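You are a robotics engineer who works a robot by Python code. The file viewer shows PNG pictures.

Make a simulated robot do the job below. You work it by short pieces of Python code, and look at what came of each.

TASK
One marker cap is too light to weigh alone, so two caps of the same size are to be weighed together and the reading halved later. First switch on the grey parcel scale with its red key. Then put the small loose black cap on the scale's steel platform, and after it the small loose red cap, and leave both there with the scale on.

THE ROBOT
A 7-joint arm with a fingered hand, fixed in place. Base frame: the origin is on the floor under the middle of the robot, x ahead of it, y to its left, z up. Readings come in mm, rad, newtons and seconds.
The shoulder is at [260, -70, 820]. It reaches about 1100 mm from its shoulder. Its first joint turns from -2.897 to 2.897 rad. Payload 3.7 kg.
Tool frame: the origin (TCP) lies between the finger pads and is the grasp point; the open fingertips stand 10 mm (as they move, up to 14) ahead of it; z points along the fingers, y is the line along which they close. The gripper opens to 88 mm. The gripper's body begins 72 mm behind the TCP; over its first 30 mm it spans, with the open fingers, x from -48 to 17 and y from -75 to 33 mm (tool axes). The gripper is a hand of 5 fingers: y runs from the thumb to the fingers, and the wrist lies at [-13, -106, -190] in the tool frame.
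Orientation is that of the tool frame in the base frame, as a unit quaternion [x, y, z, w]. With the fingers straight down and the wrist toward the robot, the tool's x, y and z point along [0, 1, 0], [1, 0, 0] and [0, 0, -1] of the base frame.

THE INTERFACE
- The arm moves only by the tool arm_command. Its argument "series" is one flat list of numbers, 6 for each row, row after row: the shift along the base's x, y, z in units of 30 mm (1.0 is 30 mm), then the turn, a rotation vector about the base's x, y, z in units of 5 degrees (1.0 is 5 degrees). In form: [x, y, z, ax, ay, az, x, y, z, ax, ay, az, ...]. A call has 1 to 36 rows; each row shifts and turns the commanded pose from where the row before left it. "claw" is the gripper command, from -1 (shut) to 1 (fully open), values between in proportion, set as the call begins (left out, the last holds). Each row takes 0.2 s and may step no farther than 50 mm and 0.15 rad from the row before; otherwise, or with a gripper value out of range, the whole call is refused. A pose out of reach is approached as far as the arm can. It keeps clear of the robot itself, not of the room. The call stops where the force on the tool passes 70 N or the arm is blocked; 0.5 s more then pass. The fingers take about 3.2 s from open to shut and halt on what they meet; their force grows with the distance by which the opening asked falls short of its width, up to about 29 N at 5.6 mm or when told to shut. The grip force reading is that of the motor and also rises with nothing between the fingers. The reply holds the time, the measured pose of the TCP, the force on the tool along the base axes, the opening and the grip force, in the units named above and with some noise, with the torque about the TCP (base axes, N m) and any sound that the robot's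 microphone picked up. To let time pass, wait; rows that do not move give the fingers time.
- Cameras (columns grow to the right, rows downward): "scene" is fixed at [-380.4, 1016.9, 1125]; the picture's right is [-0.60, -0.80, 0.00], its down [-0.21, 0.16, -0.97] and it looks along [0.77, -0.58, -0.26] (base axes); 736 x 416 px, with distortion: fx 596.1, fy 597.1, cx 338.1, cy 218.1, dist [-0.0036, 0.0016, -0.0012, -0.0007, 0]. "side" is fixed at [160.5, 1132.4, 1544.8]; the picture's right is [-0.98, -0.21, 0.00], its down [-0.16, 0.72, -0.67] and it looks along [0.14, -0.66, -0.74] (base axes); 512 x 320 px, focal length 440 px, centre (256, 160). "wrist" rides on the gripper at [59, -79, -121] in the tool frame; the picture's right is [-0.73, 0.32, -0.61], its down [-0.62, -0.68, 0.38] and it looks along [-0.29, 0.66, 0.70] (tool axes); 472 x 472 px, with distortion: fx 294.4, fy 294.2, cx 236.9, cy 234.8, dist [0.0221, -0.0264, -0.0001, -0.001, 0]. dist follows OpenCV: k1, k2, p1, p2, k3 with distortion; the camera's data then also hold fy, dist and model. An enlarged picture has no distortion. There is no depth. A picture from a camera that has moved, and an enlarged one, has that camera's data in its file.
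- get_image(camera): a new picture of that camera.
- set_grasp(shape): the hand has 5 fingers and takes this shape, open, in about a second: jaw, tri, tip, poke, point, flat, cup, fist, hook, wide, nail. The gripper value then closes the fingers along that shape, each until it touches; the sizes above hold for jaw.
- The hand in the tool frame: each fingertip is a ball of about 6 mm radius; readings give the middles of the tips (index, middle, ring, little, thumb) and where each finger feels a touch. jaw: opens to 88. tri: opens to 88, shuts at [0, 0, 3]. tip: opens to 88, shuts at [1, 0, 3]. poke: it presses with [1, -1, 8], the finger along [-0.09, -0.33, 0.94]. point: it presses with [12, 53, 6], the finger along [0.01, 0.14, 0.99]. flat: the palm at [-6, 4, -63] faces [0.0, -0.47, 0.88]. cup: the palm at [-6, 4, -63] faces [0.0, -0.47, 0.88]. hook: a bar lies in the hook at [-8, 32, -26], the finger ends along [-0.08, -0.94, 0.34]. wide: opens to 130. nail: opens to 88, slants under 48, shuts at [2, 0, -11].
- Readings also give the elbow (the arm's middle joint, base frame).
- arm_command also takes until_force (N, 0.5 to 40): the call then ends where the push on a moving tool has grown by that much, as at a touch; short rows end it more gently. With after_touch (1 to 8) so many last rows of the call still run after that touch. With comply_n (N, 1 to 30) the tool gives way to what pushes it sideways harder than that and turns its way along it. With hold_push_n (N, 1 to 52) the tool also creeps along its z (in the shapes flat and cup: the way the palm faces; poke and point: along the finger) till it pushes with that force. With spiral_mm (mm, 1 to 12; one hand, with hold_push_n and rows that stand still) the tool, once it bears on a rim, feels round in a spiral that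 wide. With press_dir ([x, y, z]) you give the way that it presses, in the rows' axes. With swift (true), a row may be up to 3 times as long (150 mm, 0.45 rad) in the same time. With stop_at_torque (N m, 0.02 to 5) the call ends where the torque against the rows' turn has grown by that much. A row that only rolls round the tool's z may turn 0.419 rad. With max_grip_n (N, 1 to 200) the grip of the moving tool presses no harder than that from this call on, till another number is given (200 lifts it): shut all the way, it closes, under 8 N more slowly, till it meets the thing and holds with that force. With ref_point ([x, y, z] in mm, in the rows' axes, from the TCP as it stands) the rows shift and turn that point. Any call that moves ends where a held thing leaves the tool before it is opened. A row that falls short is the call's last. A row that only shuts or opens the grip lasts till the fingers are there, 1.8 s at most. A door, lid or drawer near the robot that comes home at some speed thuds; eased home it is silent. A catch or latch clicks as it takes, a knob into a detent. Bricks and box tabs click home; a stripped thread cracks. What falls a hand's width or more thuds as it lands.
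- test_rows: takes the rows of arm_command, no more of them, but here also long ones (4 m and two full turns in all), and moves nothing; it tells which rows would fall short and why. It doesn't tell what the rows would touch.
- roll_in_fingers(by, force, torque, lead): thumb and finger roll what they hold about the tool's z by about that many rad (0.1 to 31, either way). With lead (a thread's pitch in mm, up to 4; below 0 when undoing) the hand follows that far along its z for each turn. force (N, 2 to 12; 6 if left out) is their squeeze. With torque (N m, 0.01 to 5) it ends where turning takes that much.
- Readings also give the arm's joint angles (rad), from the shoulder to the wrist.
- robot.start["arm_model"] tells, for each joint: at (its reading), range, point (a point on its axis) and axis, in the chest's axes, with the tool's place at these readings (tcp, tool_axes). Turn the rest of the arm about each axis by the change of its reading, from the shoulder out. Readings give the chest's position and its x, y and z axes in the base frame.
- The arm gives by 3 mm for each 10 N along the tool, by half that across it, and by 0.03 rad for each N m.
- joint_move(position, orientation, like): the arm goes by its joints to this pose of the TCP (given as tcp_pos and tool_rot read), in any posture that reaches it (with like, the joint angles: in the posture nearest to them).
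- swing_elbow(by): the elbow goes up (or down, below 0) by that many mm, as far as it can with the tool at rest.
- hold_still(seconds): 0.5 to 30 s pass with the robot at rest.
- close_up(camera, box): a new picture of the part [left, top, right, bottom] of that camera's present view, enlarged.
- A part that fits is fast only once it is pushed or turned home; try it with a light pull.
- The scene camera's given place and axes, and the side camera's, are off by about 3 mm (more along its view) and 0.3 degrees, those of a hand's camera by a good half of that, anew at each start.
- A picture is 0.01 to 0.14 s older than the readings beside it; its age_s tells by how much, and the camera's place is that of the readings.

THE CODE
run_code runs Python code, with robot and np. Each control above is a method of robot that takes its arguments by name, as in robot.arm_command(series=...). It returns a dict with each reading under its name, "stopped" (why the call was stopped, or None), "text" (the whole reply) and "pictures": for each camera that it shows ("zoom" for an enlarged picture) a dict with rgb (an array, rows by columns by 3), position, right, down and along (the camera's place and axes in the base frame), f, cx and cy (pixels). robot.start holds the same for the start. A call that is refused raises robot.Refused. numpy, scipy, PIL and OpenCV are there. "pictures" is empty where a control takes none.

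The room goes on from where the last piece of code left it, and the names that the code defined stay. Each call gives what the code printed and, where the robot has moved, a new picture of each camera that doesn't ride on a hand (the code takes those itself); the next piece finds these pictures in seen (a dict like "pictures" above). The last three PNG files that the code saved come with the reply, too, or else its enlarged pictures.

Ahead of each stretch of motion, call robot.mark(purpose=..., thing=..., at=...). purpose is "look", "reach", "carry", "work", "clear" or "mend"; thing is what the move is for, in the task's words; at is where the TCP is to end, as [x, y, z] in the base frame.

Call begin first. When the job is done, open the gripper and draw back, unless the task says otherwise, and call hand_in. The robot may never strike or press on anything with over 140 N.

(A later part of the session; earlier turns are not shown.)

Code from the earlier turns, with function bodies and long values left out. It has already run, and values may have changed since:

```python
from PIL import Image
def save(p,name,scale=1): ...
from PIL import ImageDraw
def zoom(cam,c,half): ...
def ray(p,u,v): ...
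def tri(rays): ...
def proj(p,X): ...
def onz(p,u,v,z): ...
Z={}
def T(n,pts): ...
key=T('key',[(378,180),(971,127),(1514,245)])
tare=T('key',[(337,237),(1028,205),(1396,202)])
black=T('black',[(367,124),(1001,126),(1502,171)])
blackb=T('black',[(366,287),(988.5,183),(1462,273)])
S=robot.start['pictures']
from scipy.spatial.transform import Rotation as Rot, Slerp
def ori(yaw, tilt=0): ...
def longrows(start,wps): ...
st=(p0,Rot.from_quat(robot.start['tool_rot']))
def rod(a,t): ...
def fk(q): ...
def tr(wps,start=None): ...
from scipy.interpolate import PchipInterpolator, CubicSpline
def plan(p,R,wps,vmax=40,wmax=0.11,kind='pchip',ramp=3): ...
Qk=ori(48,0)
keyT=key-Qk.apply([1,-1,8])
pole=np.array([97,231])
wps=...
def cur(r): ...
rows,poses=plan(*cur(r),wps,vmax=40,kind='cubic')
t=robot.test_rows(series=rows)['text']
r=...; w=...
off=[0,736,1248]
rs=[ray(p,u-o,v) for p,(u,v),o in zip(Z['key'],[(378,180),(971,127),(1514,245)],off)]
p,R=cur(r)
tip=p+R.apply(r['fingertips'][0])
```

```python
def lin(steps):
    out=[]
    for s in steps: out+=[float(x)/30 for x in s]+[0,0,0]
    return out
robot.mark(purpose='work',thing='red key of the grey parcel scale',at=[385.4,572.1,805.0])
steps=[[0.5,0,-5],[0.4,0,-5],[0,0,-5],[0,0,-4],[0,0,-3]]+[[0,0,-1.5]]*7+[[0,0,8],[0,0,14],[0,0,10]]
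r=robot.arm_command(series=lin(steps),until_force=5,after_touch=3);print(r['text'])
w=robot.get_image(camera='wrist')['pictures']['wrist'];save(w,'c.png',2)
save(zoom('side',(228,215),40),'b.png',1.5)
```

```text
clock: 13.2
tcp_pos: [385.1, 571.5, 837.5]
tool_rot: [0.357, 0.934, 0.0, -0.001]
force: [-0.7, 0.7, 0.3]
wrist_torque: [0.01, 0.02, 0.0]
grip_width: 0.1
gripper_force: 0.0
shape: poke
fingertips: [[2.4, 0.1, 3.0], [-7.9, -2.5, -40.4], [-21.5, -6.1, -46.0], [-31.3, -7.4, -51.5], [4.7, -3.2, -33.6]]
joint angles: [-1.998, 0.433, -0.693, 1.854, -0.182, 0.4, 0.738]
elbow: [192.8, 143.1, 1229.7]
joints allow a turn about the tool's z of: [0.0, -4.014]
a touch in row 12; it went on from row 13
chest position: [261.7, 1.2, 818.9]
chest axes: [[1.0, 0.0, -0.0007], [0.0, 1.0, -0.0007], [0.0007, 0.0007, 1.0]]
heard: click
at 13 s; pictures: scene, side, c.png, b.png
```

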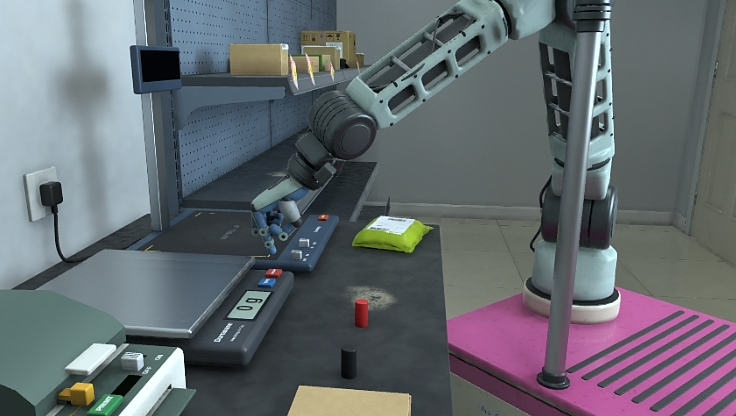

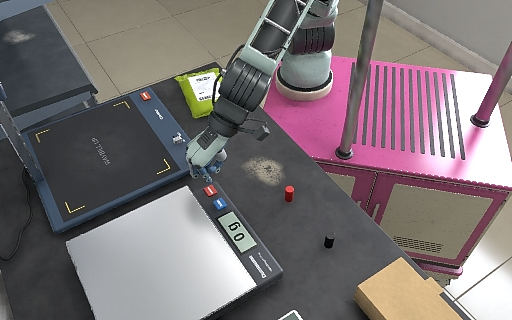

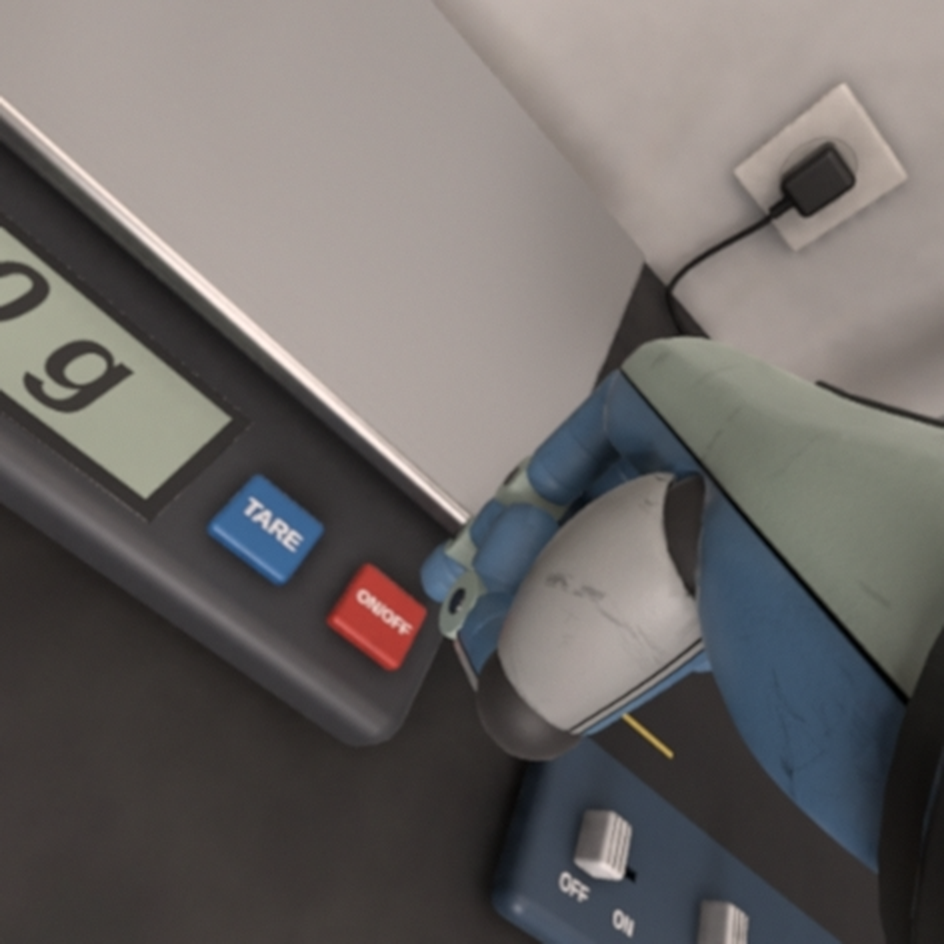

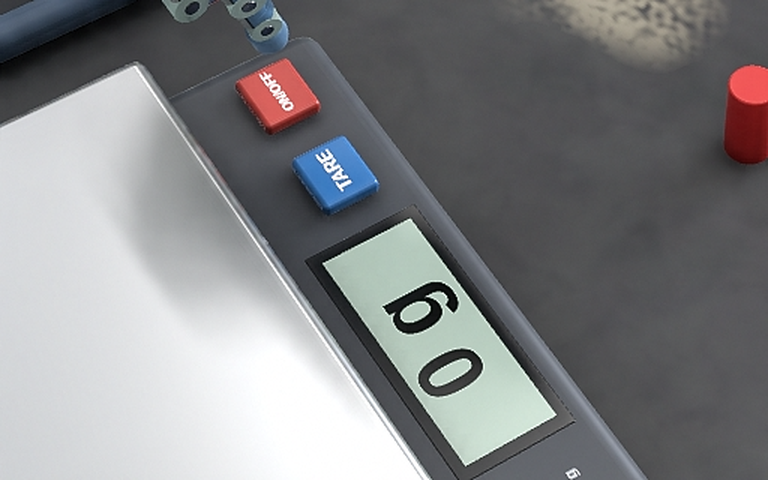

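```python
Qb=ori(115)
rows,poses=plan(*cur(r),[([320,583,868],ori(68)),([185,612,868],ori(105)),([118,629.5,832],Qb)],vmax=36,kind='cubic')
ext=longrows(poses[-1],[([118,629.5,783],Qb),([118,629.5,860],Qb),([395,775,865],ori(95)),([395,775,836],ori(95))])
t=robot.test_rows(series=rows+ext)['text'];print(len(poses),t)
if t.startswith('every row'):
    robot.mark(purpose='reach',thing='small loose black cap',at=[118,629.5,785])
    r=robot.arm_command(series=rows);print(r['text'])
    if not r['stopped']:
        r=robot.set_grasp(shape='tri');print(r['text'])
    w=robot.get_image(camera='wrist')['pictures']['wrist'];save(w,'c.png',2)
```

```text
15 every row is in reach
fingertips at the last pose, as now bent (base frame): [[394.0, 777.0, 833.0], [404.0, 774.0, 876.0], [417.0, 772.0, 882.0], [427.0, 772.0, 888.0], [391.0, 773.0, 870.0]]
clock: 16.6
tcp_pos: [119.8, 631.2, 832.5]
tool_rot: [-0.216, 0.976, -0.003, 0.0]
force: [0.2, -0.2, 0.3]
wrist_torque: [-0.01, 0.01, -0.03]
grip_width: 0.1
gripper_force: 0.1
shape: poke
fingertips: [[2.4, 0.1, 3.0], [-7.9, -2.5, -40.4], [-21.5, -6.1, -46.0], [-31.3, -7.4, -51.5], [4.7, -3.2, -33.6]]
joint angles: [-1.532, 0.478, 0.241, 1.688, 0.178, 0.375, -0.44]
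elbow: [258.5, 184.1, 1215.9]
joints allow a turn about the tool's z of: [0.349, -2.443]
chest position: [261.6, 1.3, 818.9]
chest axes: [[1.0, 0.0, -0.0006], [0.0, 1.0, -0.0009], [0.0006, 0.0009, 1.0]]
clock: 17.5
tcp_pos: [119.9, 631.2, 832.6]
tool_rot: [-0.216, 0.976, -0.003, 0.0]
force: [-0.1, 0.7, -0.9]
wrist_torque: [-0.03, -0.01, -0.02]
grip_width: 83.1
gripper_force: 0.1
shape: tri
fingertips: [[6.5, 45.9, 4.8], [-8.6, 46.0, 3.7], [-21.5, -6.1, -46.0], [-31.3, -7.4, -51.5], [0.4, -48.1, 1.6]]
joint angles: [-1.531, 0.478, 0.241, 1.688, 0.178, 0.375, -0.44]
elbow: [258.5, 184.1, 1215.9]
chest position: [261.6, 1.3, 818.9]
chest axes: [[1.0, 0.0, -0.0006], [0.0, 1.0, -0.0009], [0.0006, 0.0009, 1.0]]
at 17 s; pictures: scene, side, c.png
```

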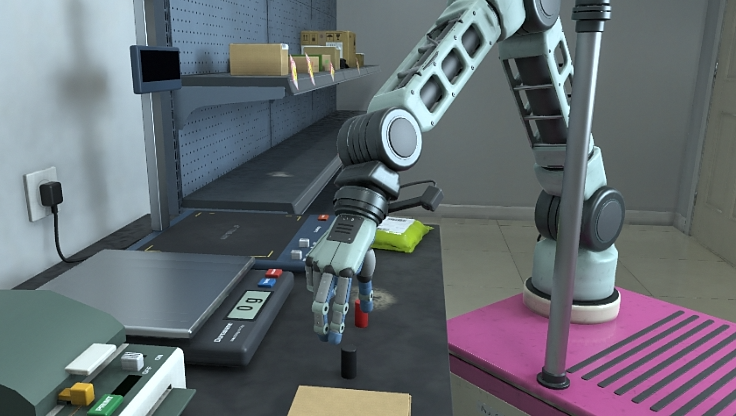

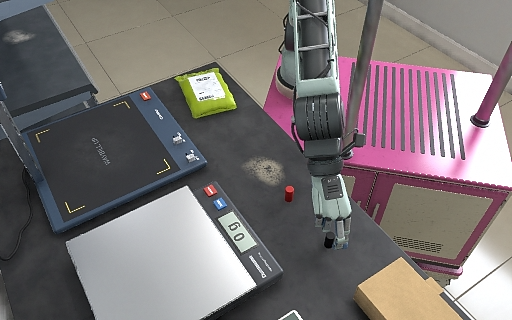

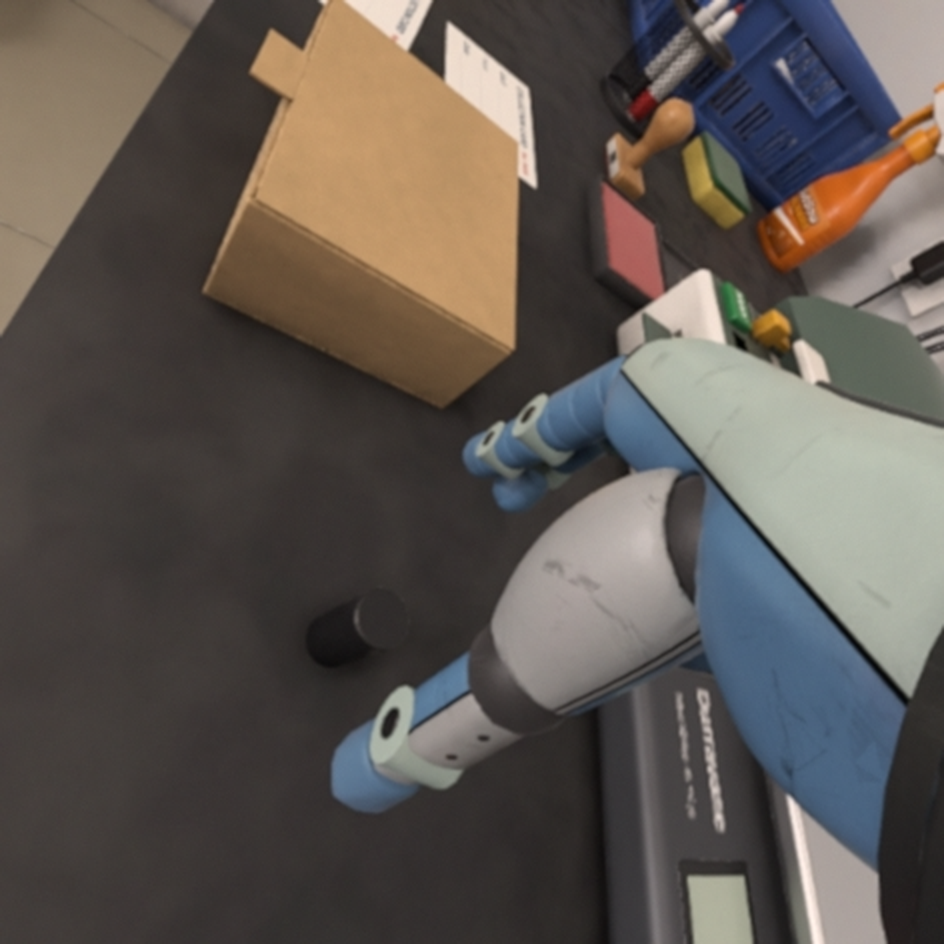

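```python
zb=zoom('wrist',(180,313),42);save(zb,'a.png',2)
save(zoom('wrist',(340,90),90),'b.png',2)
print(proj(zb,black)*2,proj(zb,blackb)*2)
p,R=cur(r)
for f in r['fingertips']:print(proj(w,p+R.apply(f))*2)
```

```text
[587.76 369.61] [302.72 497.32]
[483.11 454.16]
[519.47 482.4 ]
[653.07 606.01]
[704.88 631.98]
[371.91 768.41]
at 17 s; pictures: a.png, b.png
```

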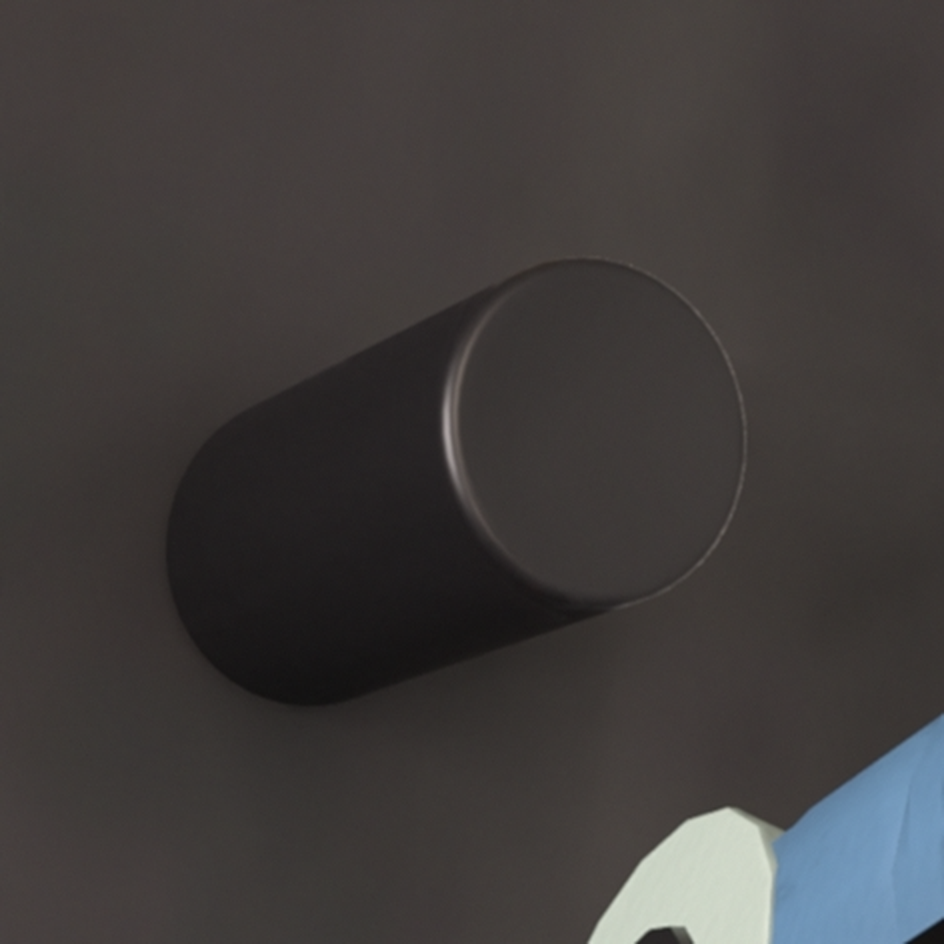

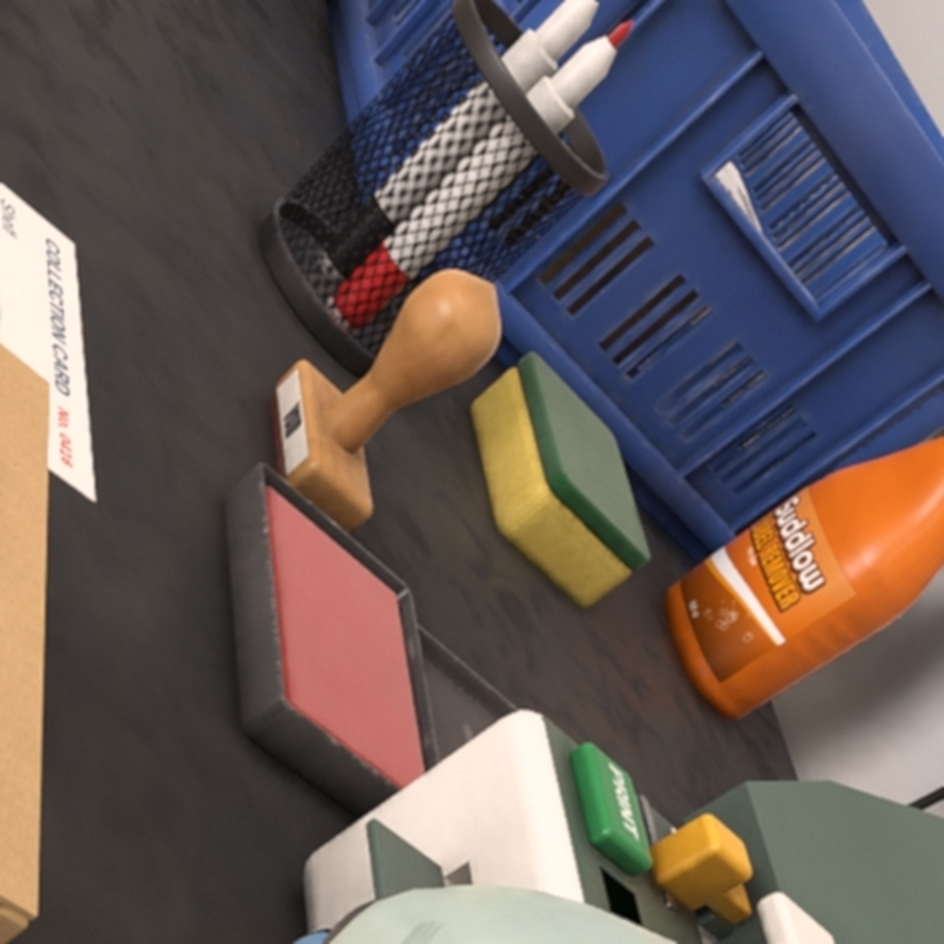

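```python
b2=onz(zb,596/2,431/2,797);print(b2,R.inv().apply(b2-p))
def overlay(pc,r,caps=(),sc=2):
    im=Image.fromarray(pc['rgb']).resize((pc['rgb'].shape[1]*sc,pc['rgb'].shape[0]*sc),Image.LANCZOS);d=ImageDraw.Draw(im)
    p,R=cur(r)
    for i in (0,1,4):
        X=p+R.apply(r['fingertips'][i]);u=proj(pc,X)*sc;rad=6*pc['f']/((X-pc['position'])@pc['along'])*sc
        d.ellipse([u[0]-rad,u[1]-rad,u[0]+rad,u[1]+rad],outline=(255,255,0))
    for c in caps:
        for dz in (0,-35.5):
            d.line([tuple(proj(pc,np.array(c)+[9.15*np.cos(a),9.15*np.sin(a),dz])*sc) for a in np.linspace(0,2*np.pi,40)],fill=(0,255,0))
    return im
overlay(zoom('scene',(350,335),48),r,[b2]).save('a.png')
overlay(zoom('side',(333,232),28),r,[b2]).save('b.png')
overlay(zoom('wrist',(215,310),105),r,[b2]).save('c.png')
```

```text
[120.97 627.89 797.  ] [ 0.38 -3.25 35.62]
at 17 s; pictures: a.png, b.png, c.png
```

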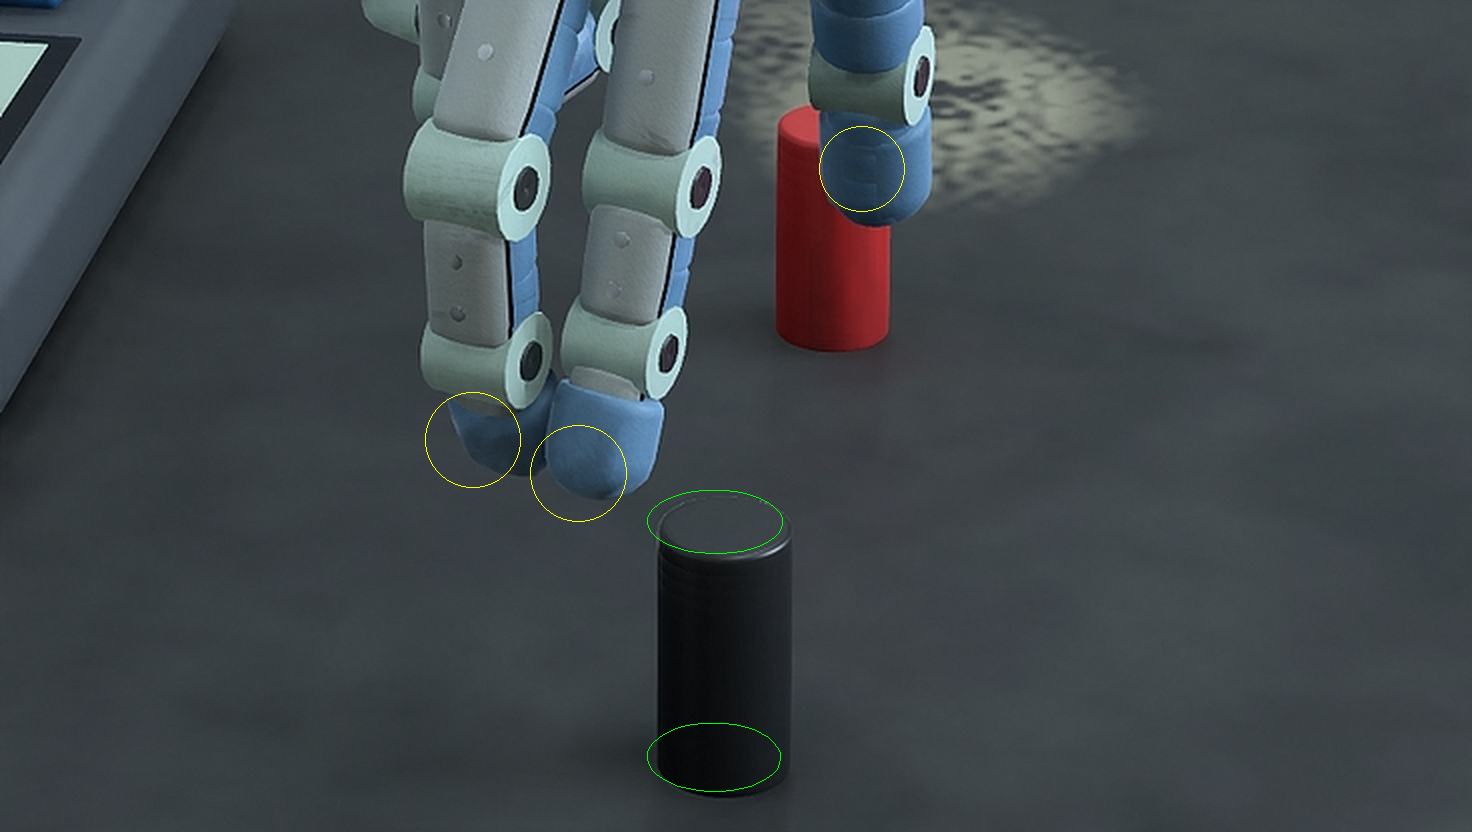

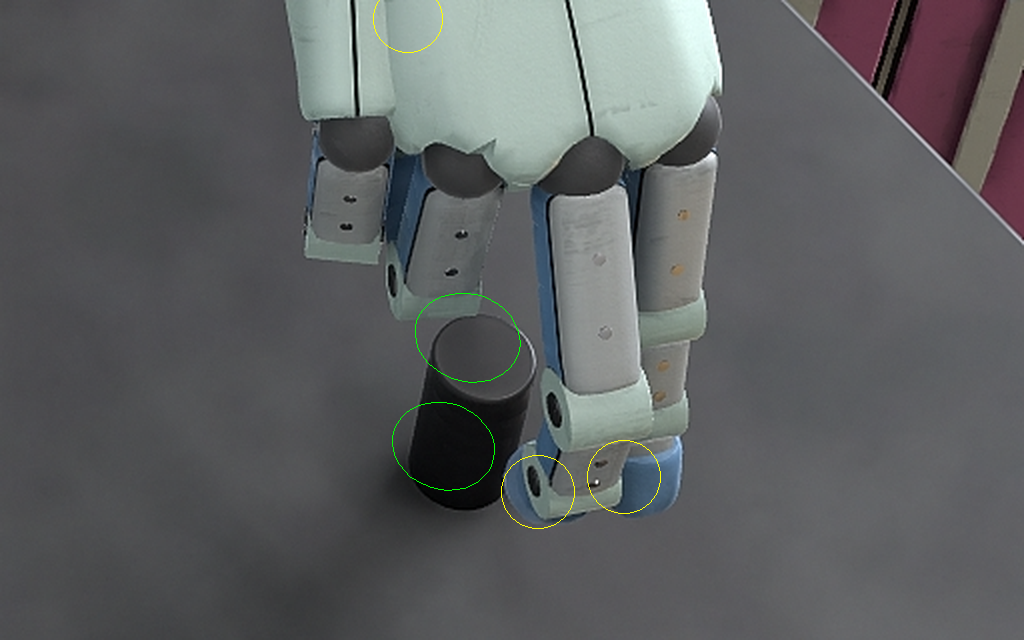

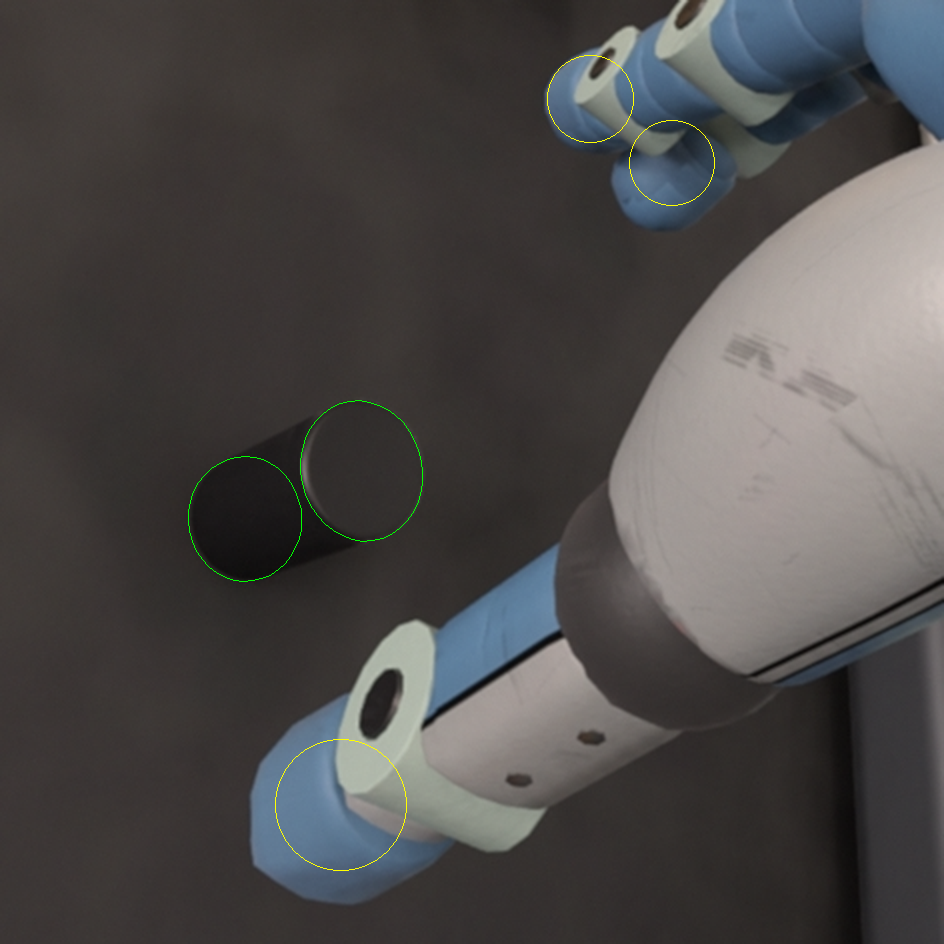

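```python
tgt=np.array([b2[0],b2[1],785.])
rows,poses=plan(*cur(r),[([tgt[0],tgt[1],810],Qb),(tgt,Qb)],vmax=10,ramp=2)
r=robot.arm_command(series=rows,claw=-0.1);print(len(poses),r['text'])
overlay(zoom('scene',(350,350),40),r,[b2]).save('a.png')
overlay(zoom('wrist',(225,290),70),r,[b2]).save('c.png')
p,R=cur(r);print(R.inv().apply(b2-p))
```

```text
7 clock: 19.3
tcp_pos: [119.0, 626.6, 784.1]
tool_rot: [-0.217, 0.976, 0.004, -0.001]
force: [-0.1, -0.1, 1.1]
wrist_torque: [0.01, -0.01, 0.03]
grip_width: 38.6
gripper_force: 0.1
shape: tri
fingertips: [[6.8, 26.7, 3.6], [-8.6, 25.6, 2.7], [-21.5, -6.1, -46.0], [-30.6, -5.6, -52.0], [-0.4, -27.0, 2.5]]
joint angles: [-1.506, 0.525, 0.276, 1.752, 0.183, 0.255, -0.468]
elbow: [268.2, 199.9, 1205.1]
joints allow a turn about the tool's z of: [0.175, -3.142]
chest position: [261.6, 1.3, 818.9]
chest axes: [[1.0, 0.0, -0.0007], [0.0, 1.0, -0.0009], [0.0007, 0.0009, 1.0]]
[ -2.33   0.44 -12.9 ]
at 19 s; pictures: scene, side, a.png, c.png
```

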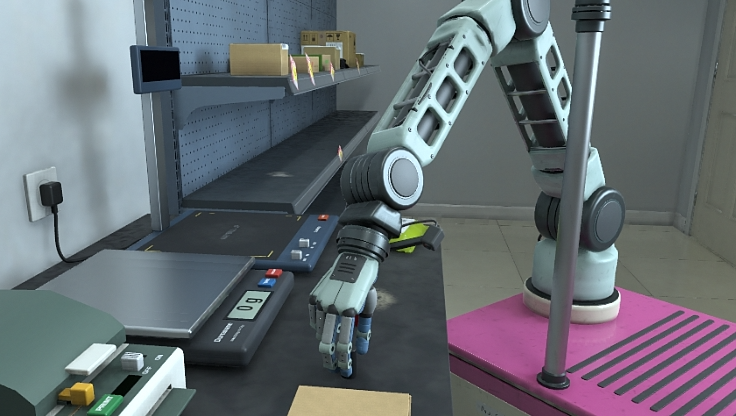

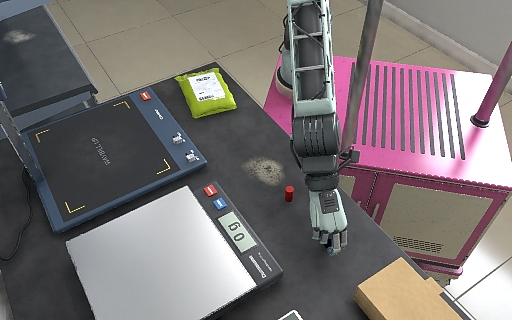

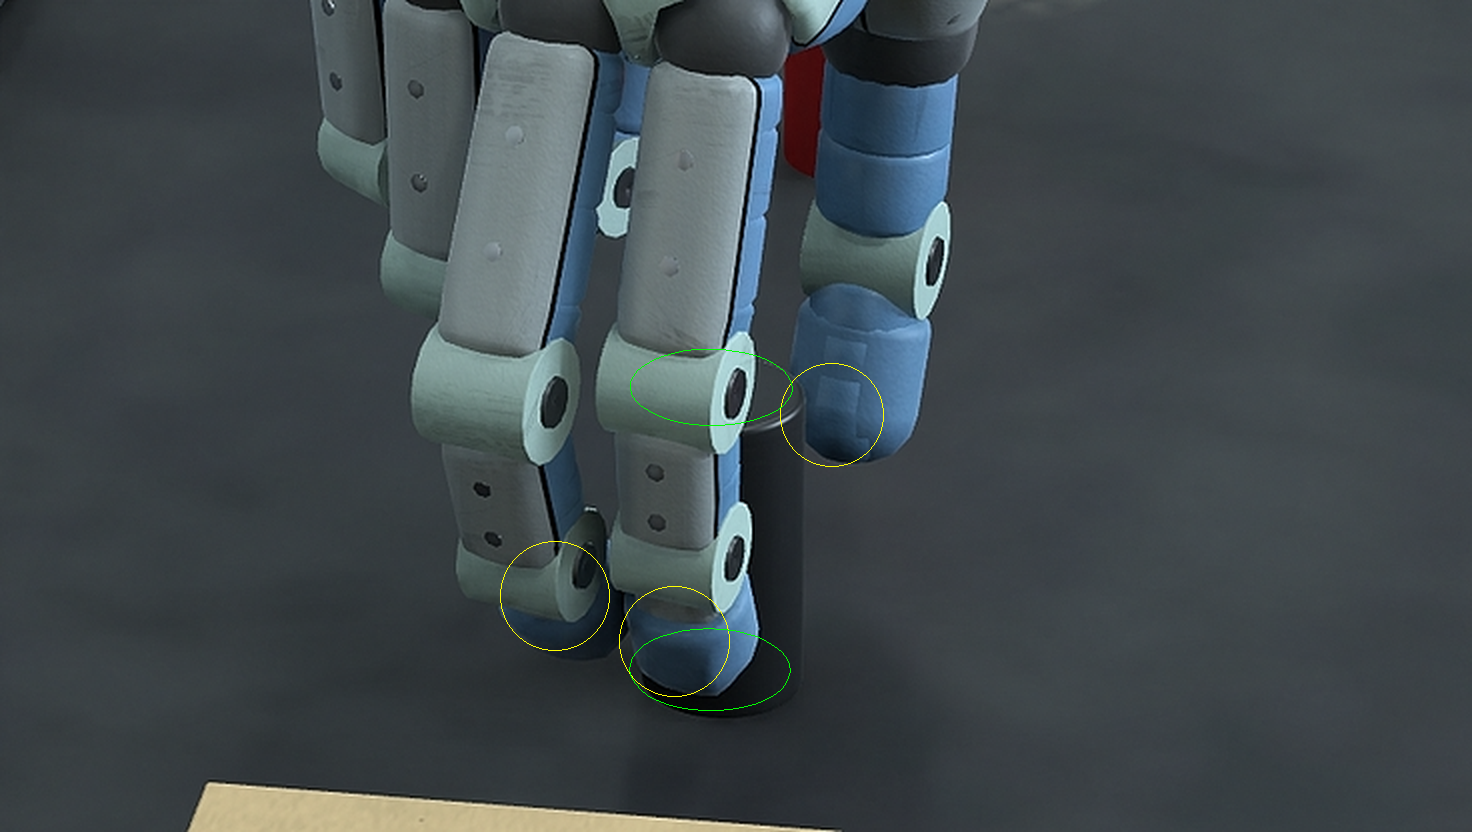

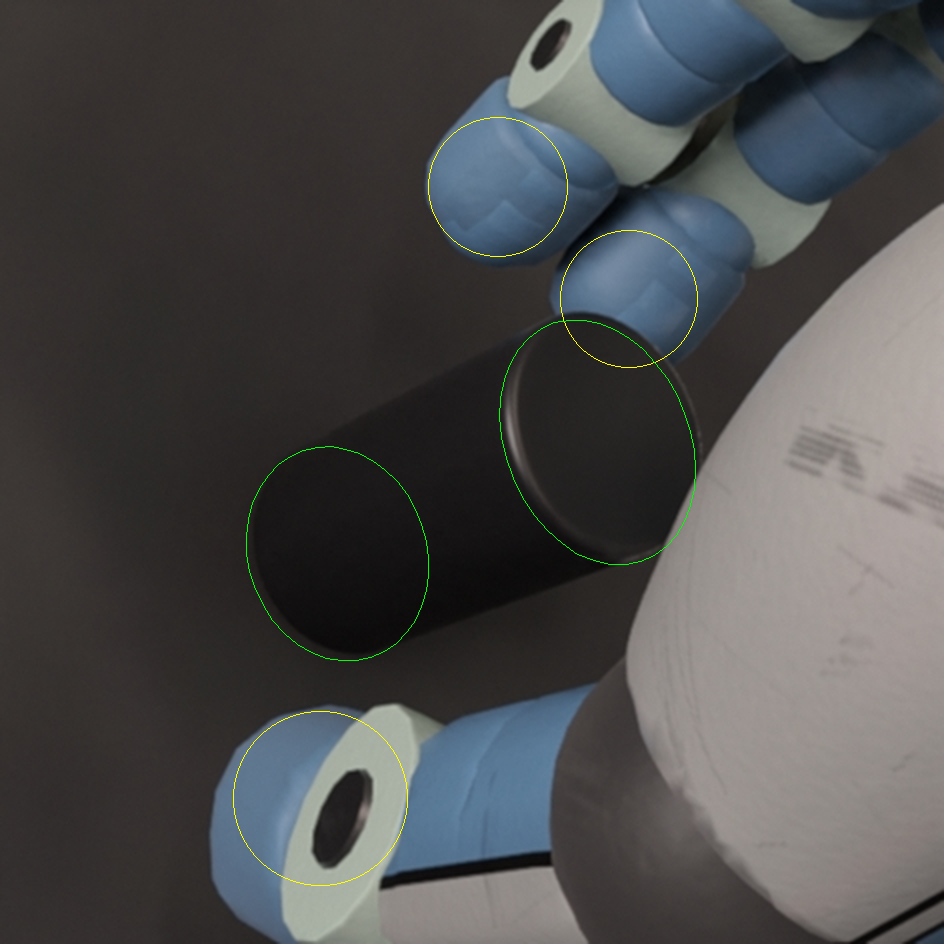

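```python
d=R.apply([-1.6,1.0,0]);d[2]=0
r=robot.arm_command(series=lin([d,[0,0,0],[0,0,0]]),claw=-1,max_grip_n=7);print(r['text'])
overlay(zoom('scene',(350,350),40),r,[b2]).save('a.png')
overlay(zoom('wrist',(225,290),70),r,[b2]).save('c.png')
```

```text
clock: 20.3
tcp_pos: [119.7, 629.0, 784.1]
tool_rot: [-0.217, 0.976, 0.004, -0.001]
force: [-0.2, -0.2, 0.8]
mean force: [0.01, -0.04, 0.06]
wrist_torque: [0.0, -0.02, -0.04]
grip_width: 11.1
gripper_force: 0.1
shape: tri
fingertips: [[8.2, 9.7, 3.8], [-8.3, 12.2, 2.7], [-21.5, -6.1, -46.0], [-30.6, -5.6, -52.0], [0.9, -14.9, 2.9]]
touch: [[4.8, 6.5, 4.0], -, -, -, [-0.2, -10.1, 3.3]]
joint angles: [-1.504, 0.531, 0.274, 1.745, 0.182, 0.258, -0.468]
elbow: [264.6, 200.0, 1202.8]
joints allow a turn about the tool's z of: [0.175, -3.142]
chest position: [261.6, 1.3, 818.9]
chest axes: [[1.0, 0.0, -0.0006], [0.0, 1.0, -0.0009], [0.0006, 0.0009, 1.0]]
at 20 s; pictures: scene, side, a.png, c.png
```

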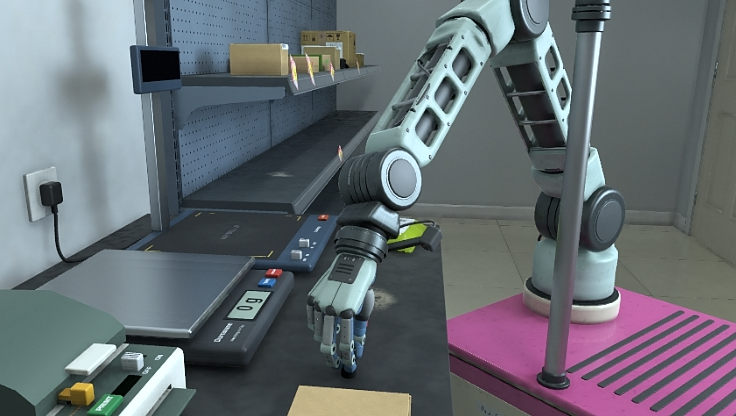

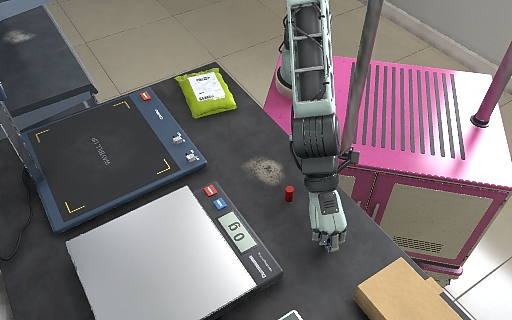

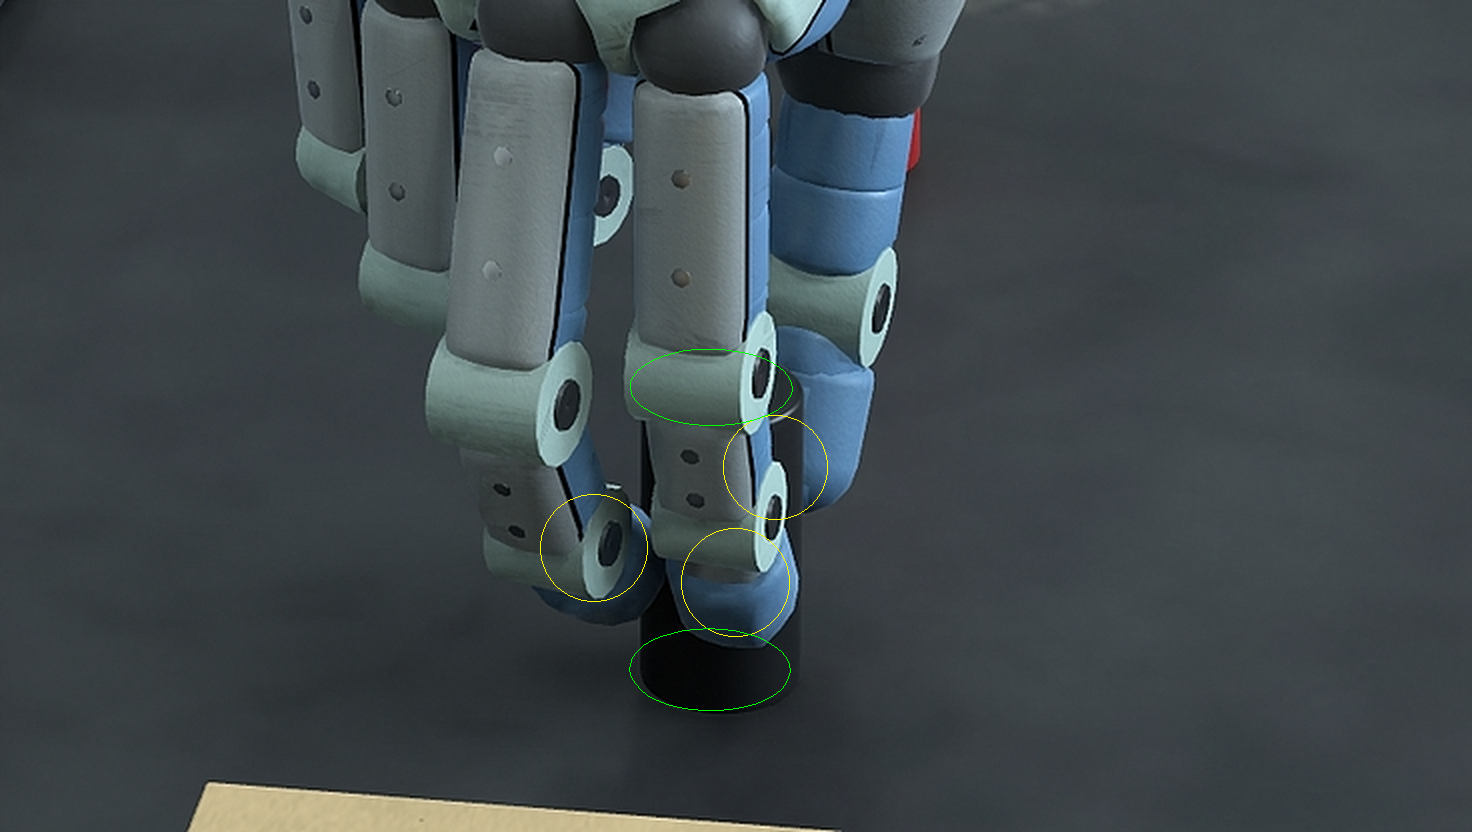

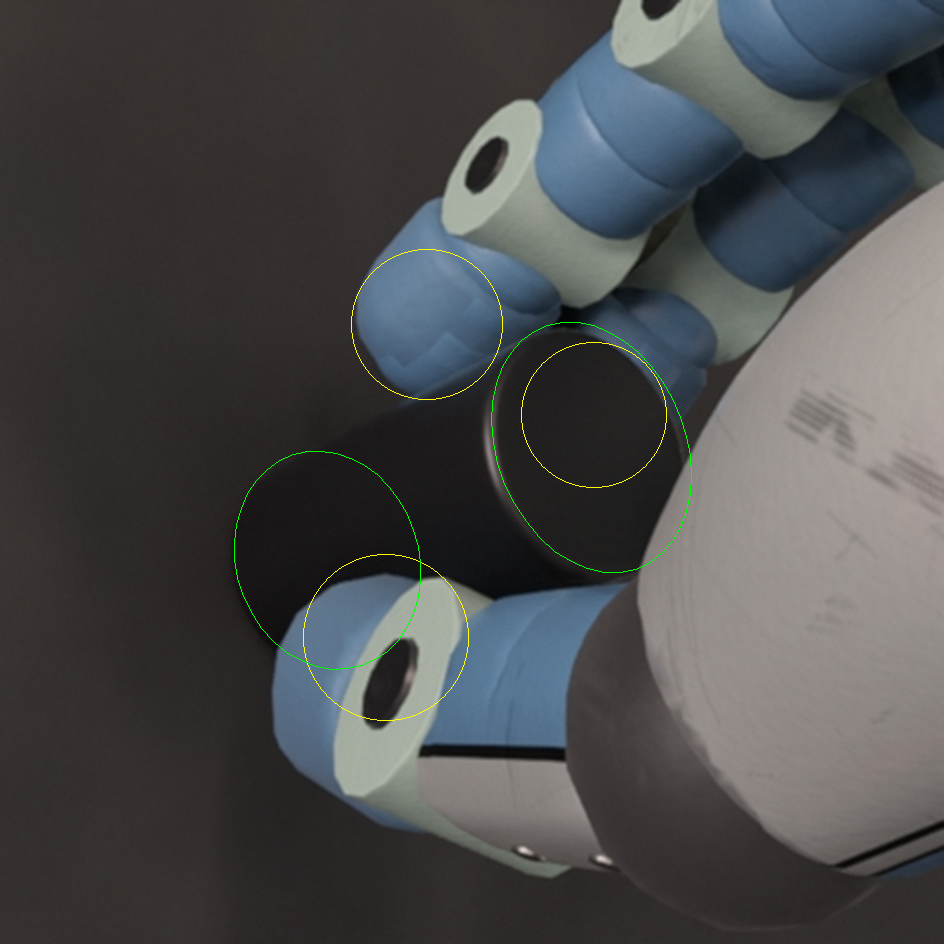

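```python
r=robot.hold_still(seconds=0.5);print(r['text'])
overlay(zoom('wrist',(225,290),70),r,[b2]).save('c.png')
```

```text
clock: 20.8
tcp_pos: [119.7, 629.0, 784.1]
tool_rot: [-0.217, 0.976, 0.004, -0.001]
force: [-0.4, -1.1, -0.5]
mean force: [0.49, 0.07, 0.41]
wrist_torque: [0.01, -0.03, 0.01]
grip_width: 9.3
gripper_force: 5.1
shape: tri
fingertips: [[7.9, 9.3, 4.1], [-8.1, 12.7, 2.8], [-20.7, -6.1, -48.2], [-31.7, -5.6, -53.1], [0.5, -13.7, 1.9]]
touch: [[6.0, 5.8, 3.6], [-4.5, 8.0, 3.3], -, -, [-0.7, -9.2, 3.2]]
joint angles: [-1.506, 0.531, 0.274, 1.745, 0.182, 0.258, -0.468]
elbow: [264.6, 200.0, 1202.8]
chest position: [261.6, 1.3, 818.9]
chest axes: [[1.0, 0.0, -0.0006], [0.0, 1.0, -0.0009], [0.0006, 0.0009, 1.0]]
at 21 s; pictures: scene, side, c.png
```

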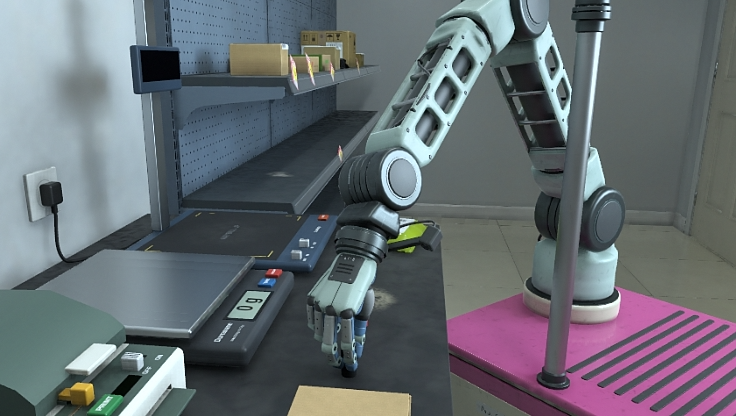

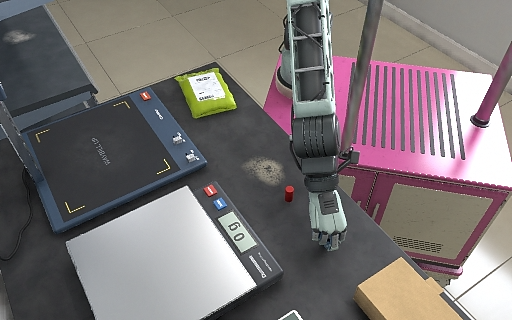

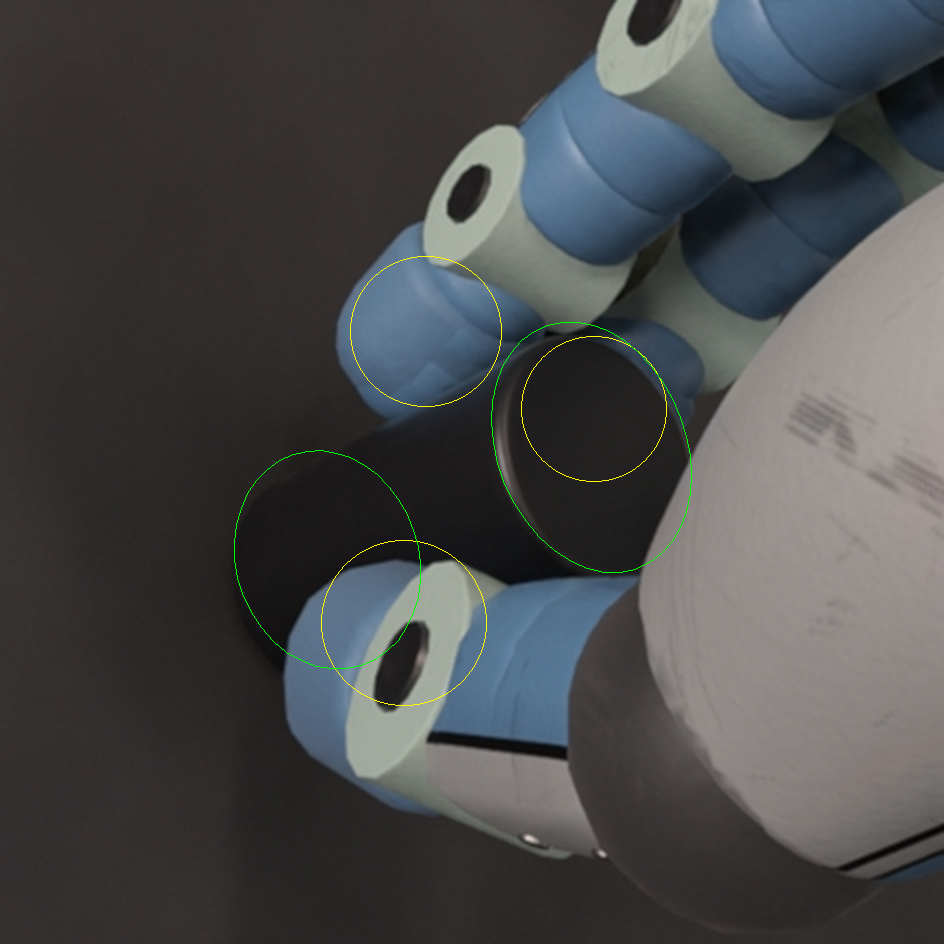

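```python
Qp=ori(95)
p,R=cur(r)
rows,poses=plan(p,R,[(p+[1,0.5,30],R),([180,662,868],ori(111)),([350,760,876],ori(97)),([400,790,849],Qp)],vmax=32)
t=robot.test_rows(series=rows+lin([[0,0,-15]]))['text'];print(len(poses),t)
print(np.array([q for q,_ in poses]).round())
if t.startswith('every row'):
    robot.mark(purpose='carry',thing='small loose black cap',at=[400,790,836.5])
    r=robot.arm_command(series=rows);print(r['text'])
    p,R=cur(r);ct=p+R.apply([-0.5,-1,-12.9])
    overlay(zoom('scene',proj(S['scene'],p),35),r,[ct]).save('a.png')
    overlay(zoom('side',proj(S['side'],p),30),r,[ct]).save('b.png')
    overlay(zoom('wrist',(225,290),70),r,[ct]).save('c.png')
```

```text
15 every row is in reach
fingertips at the last pose, as now bent (base frame): [[392.0, 798.0, 830.0], [408.0, 803.0, 831.0], [422.0, 786.0, 883.0], [432.0, 787.0, 888.0], [402.0, 776.0, 833.0]]
[[120. 629. 792.]
 [120. 629. 808.]
 [127. 633. 830.]
 [147. 644. 852.]
 [172. 657. 866.]
 [199. 673. 870.]
 [227. 689. 872.]
 [255. 704. 874.]
 [282. 720. 875.]
 [310. 736. 876.]
 [337. 753. 876.]
 [365. 769. 873.]
 [383. 780. 862.]
 [394. 786. 853.]
 [400. 790. 849.]]
clock: 24.2
tcp_pos: [399.6, 789.8, 849.4]
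tool_rot: [-0.042, 0.999, -0.001, 0.001]
force: [0.5, 0.5, -1.0]
wrist_torque: [0.0, -0.04, 0.03]
grip_width: 8.0
gripper_force: 7.0
shape: tri
fingertips: [[7.8, 9.1, 4.6], [-7.0, 10.2, 4.1], [-20.6, -3.9, -54.1], [-30.5, -3.4, -58.9], [0.3, -13.8, 3.3]]
touch: [[5.1, 5.1, 4.7], [-5.1, 7.9, 3.9], -, -, [-0.7, -9.8, 2.7]]
joint angles: [-1.311, 0.796, 0.103, 1.059, 0.164, 0.675, -0.393]
elbow: [351.9, 279.6, 1116.1]
joints allow a turn about the tool's z of: [1.571, -0.873]
chest position: [261.8, 1.6, 818.8]
chest axes: [[1.0, 0.0, -0.0009], [0.0, 1.0, -0.0012], [0.0009, 0.0012, 1.0]]
at 24 s; pictures: scene, side, a.png, b.png, c.png
```

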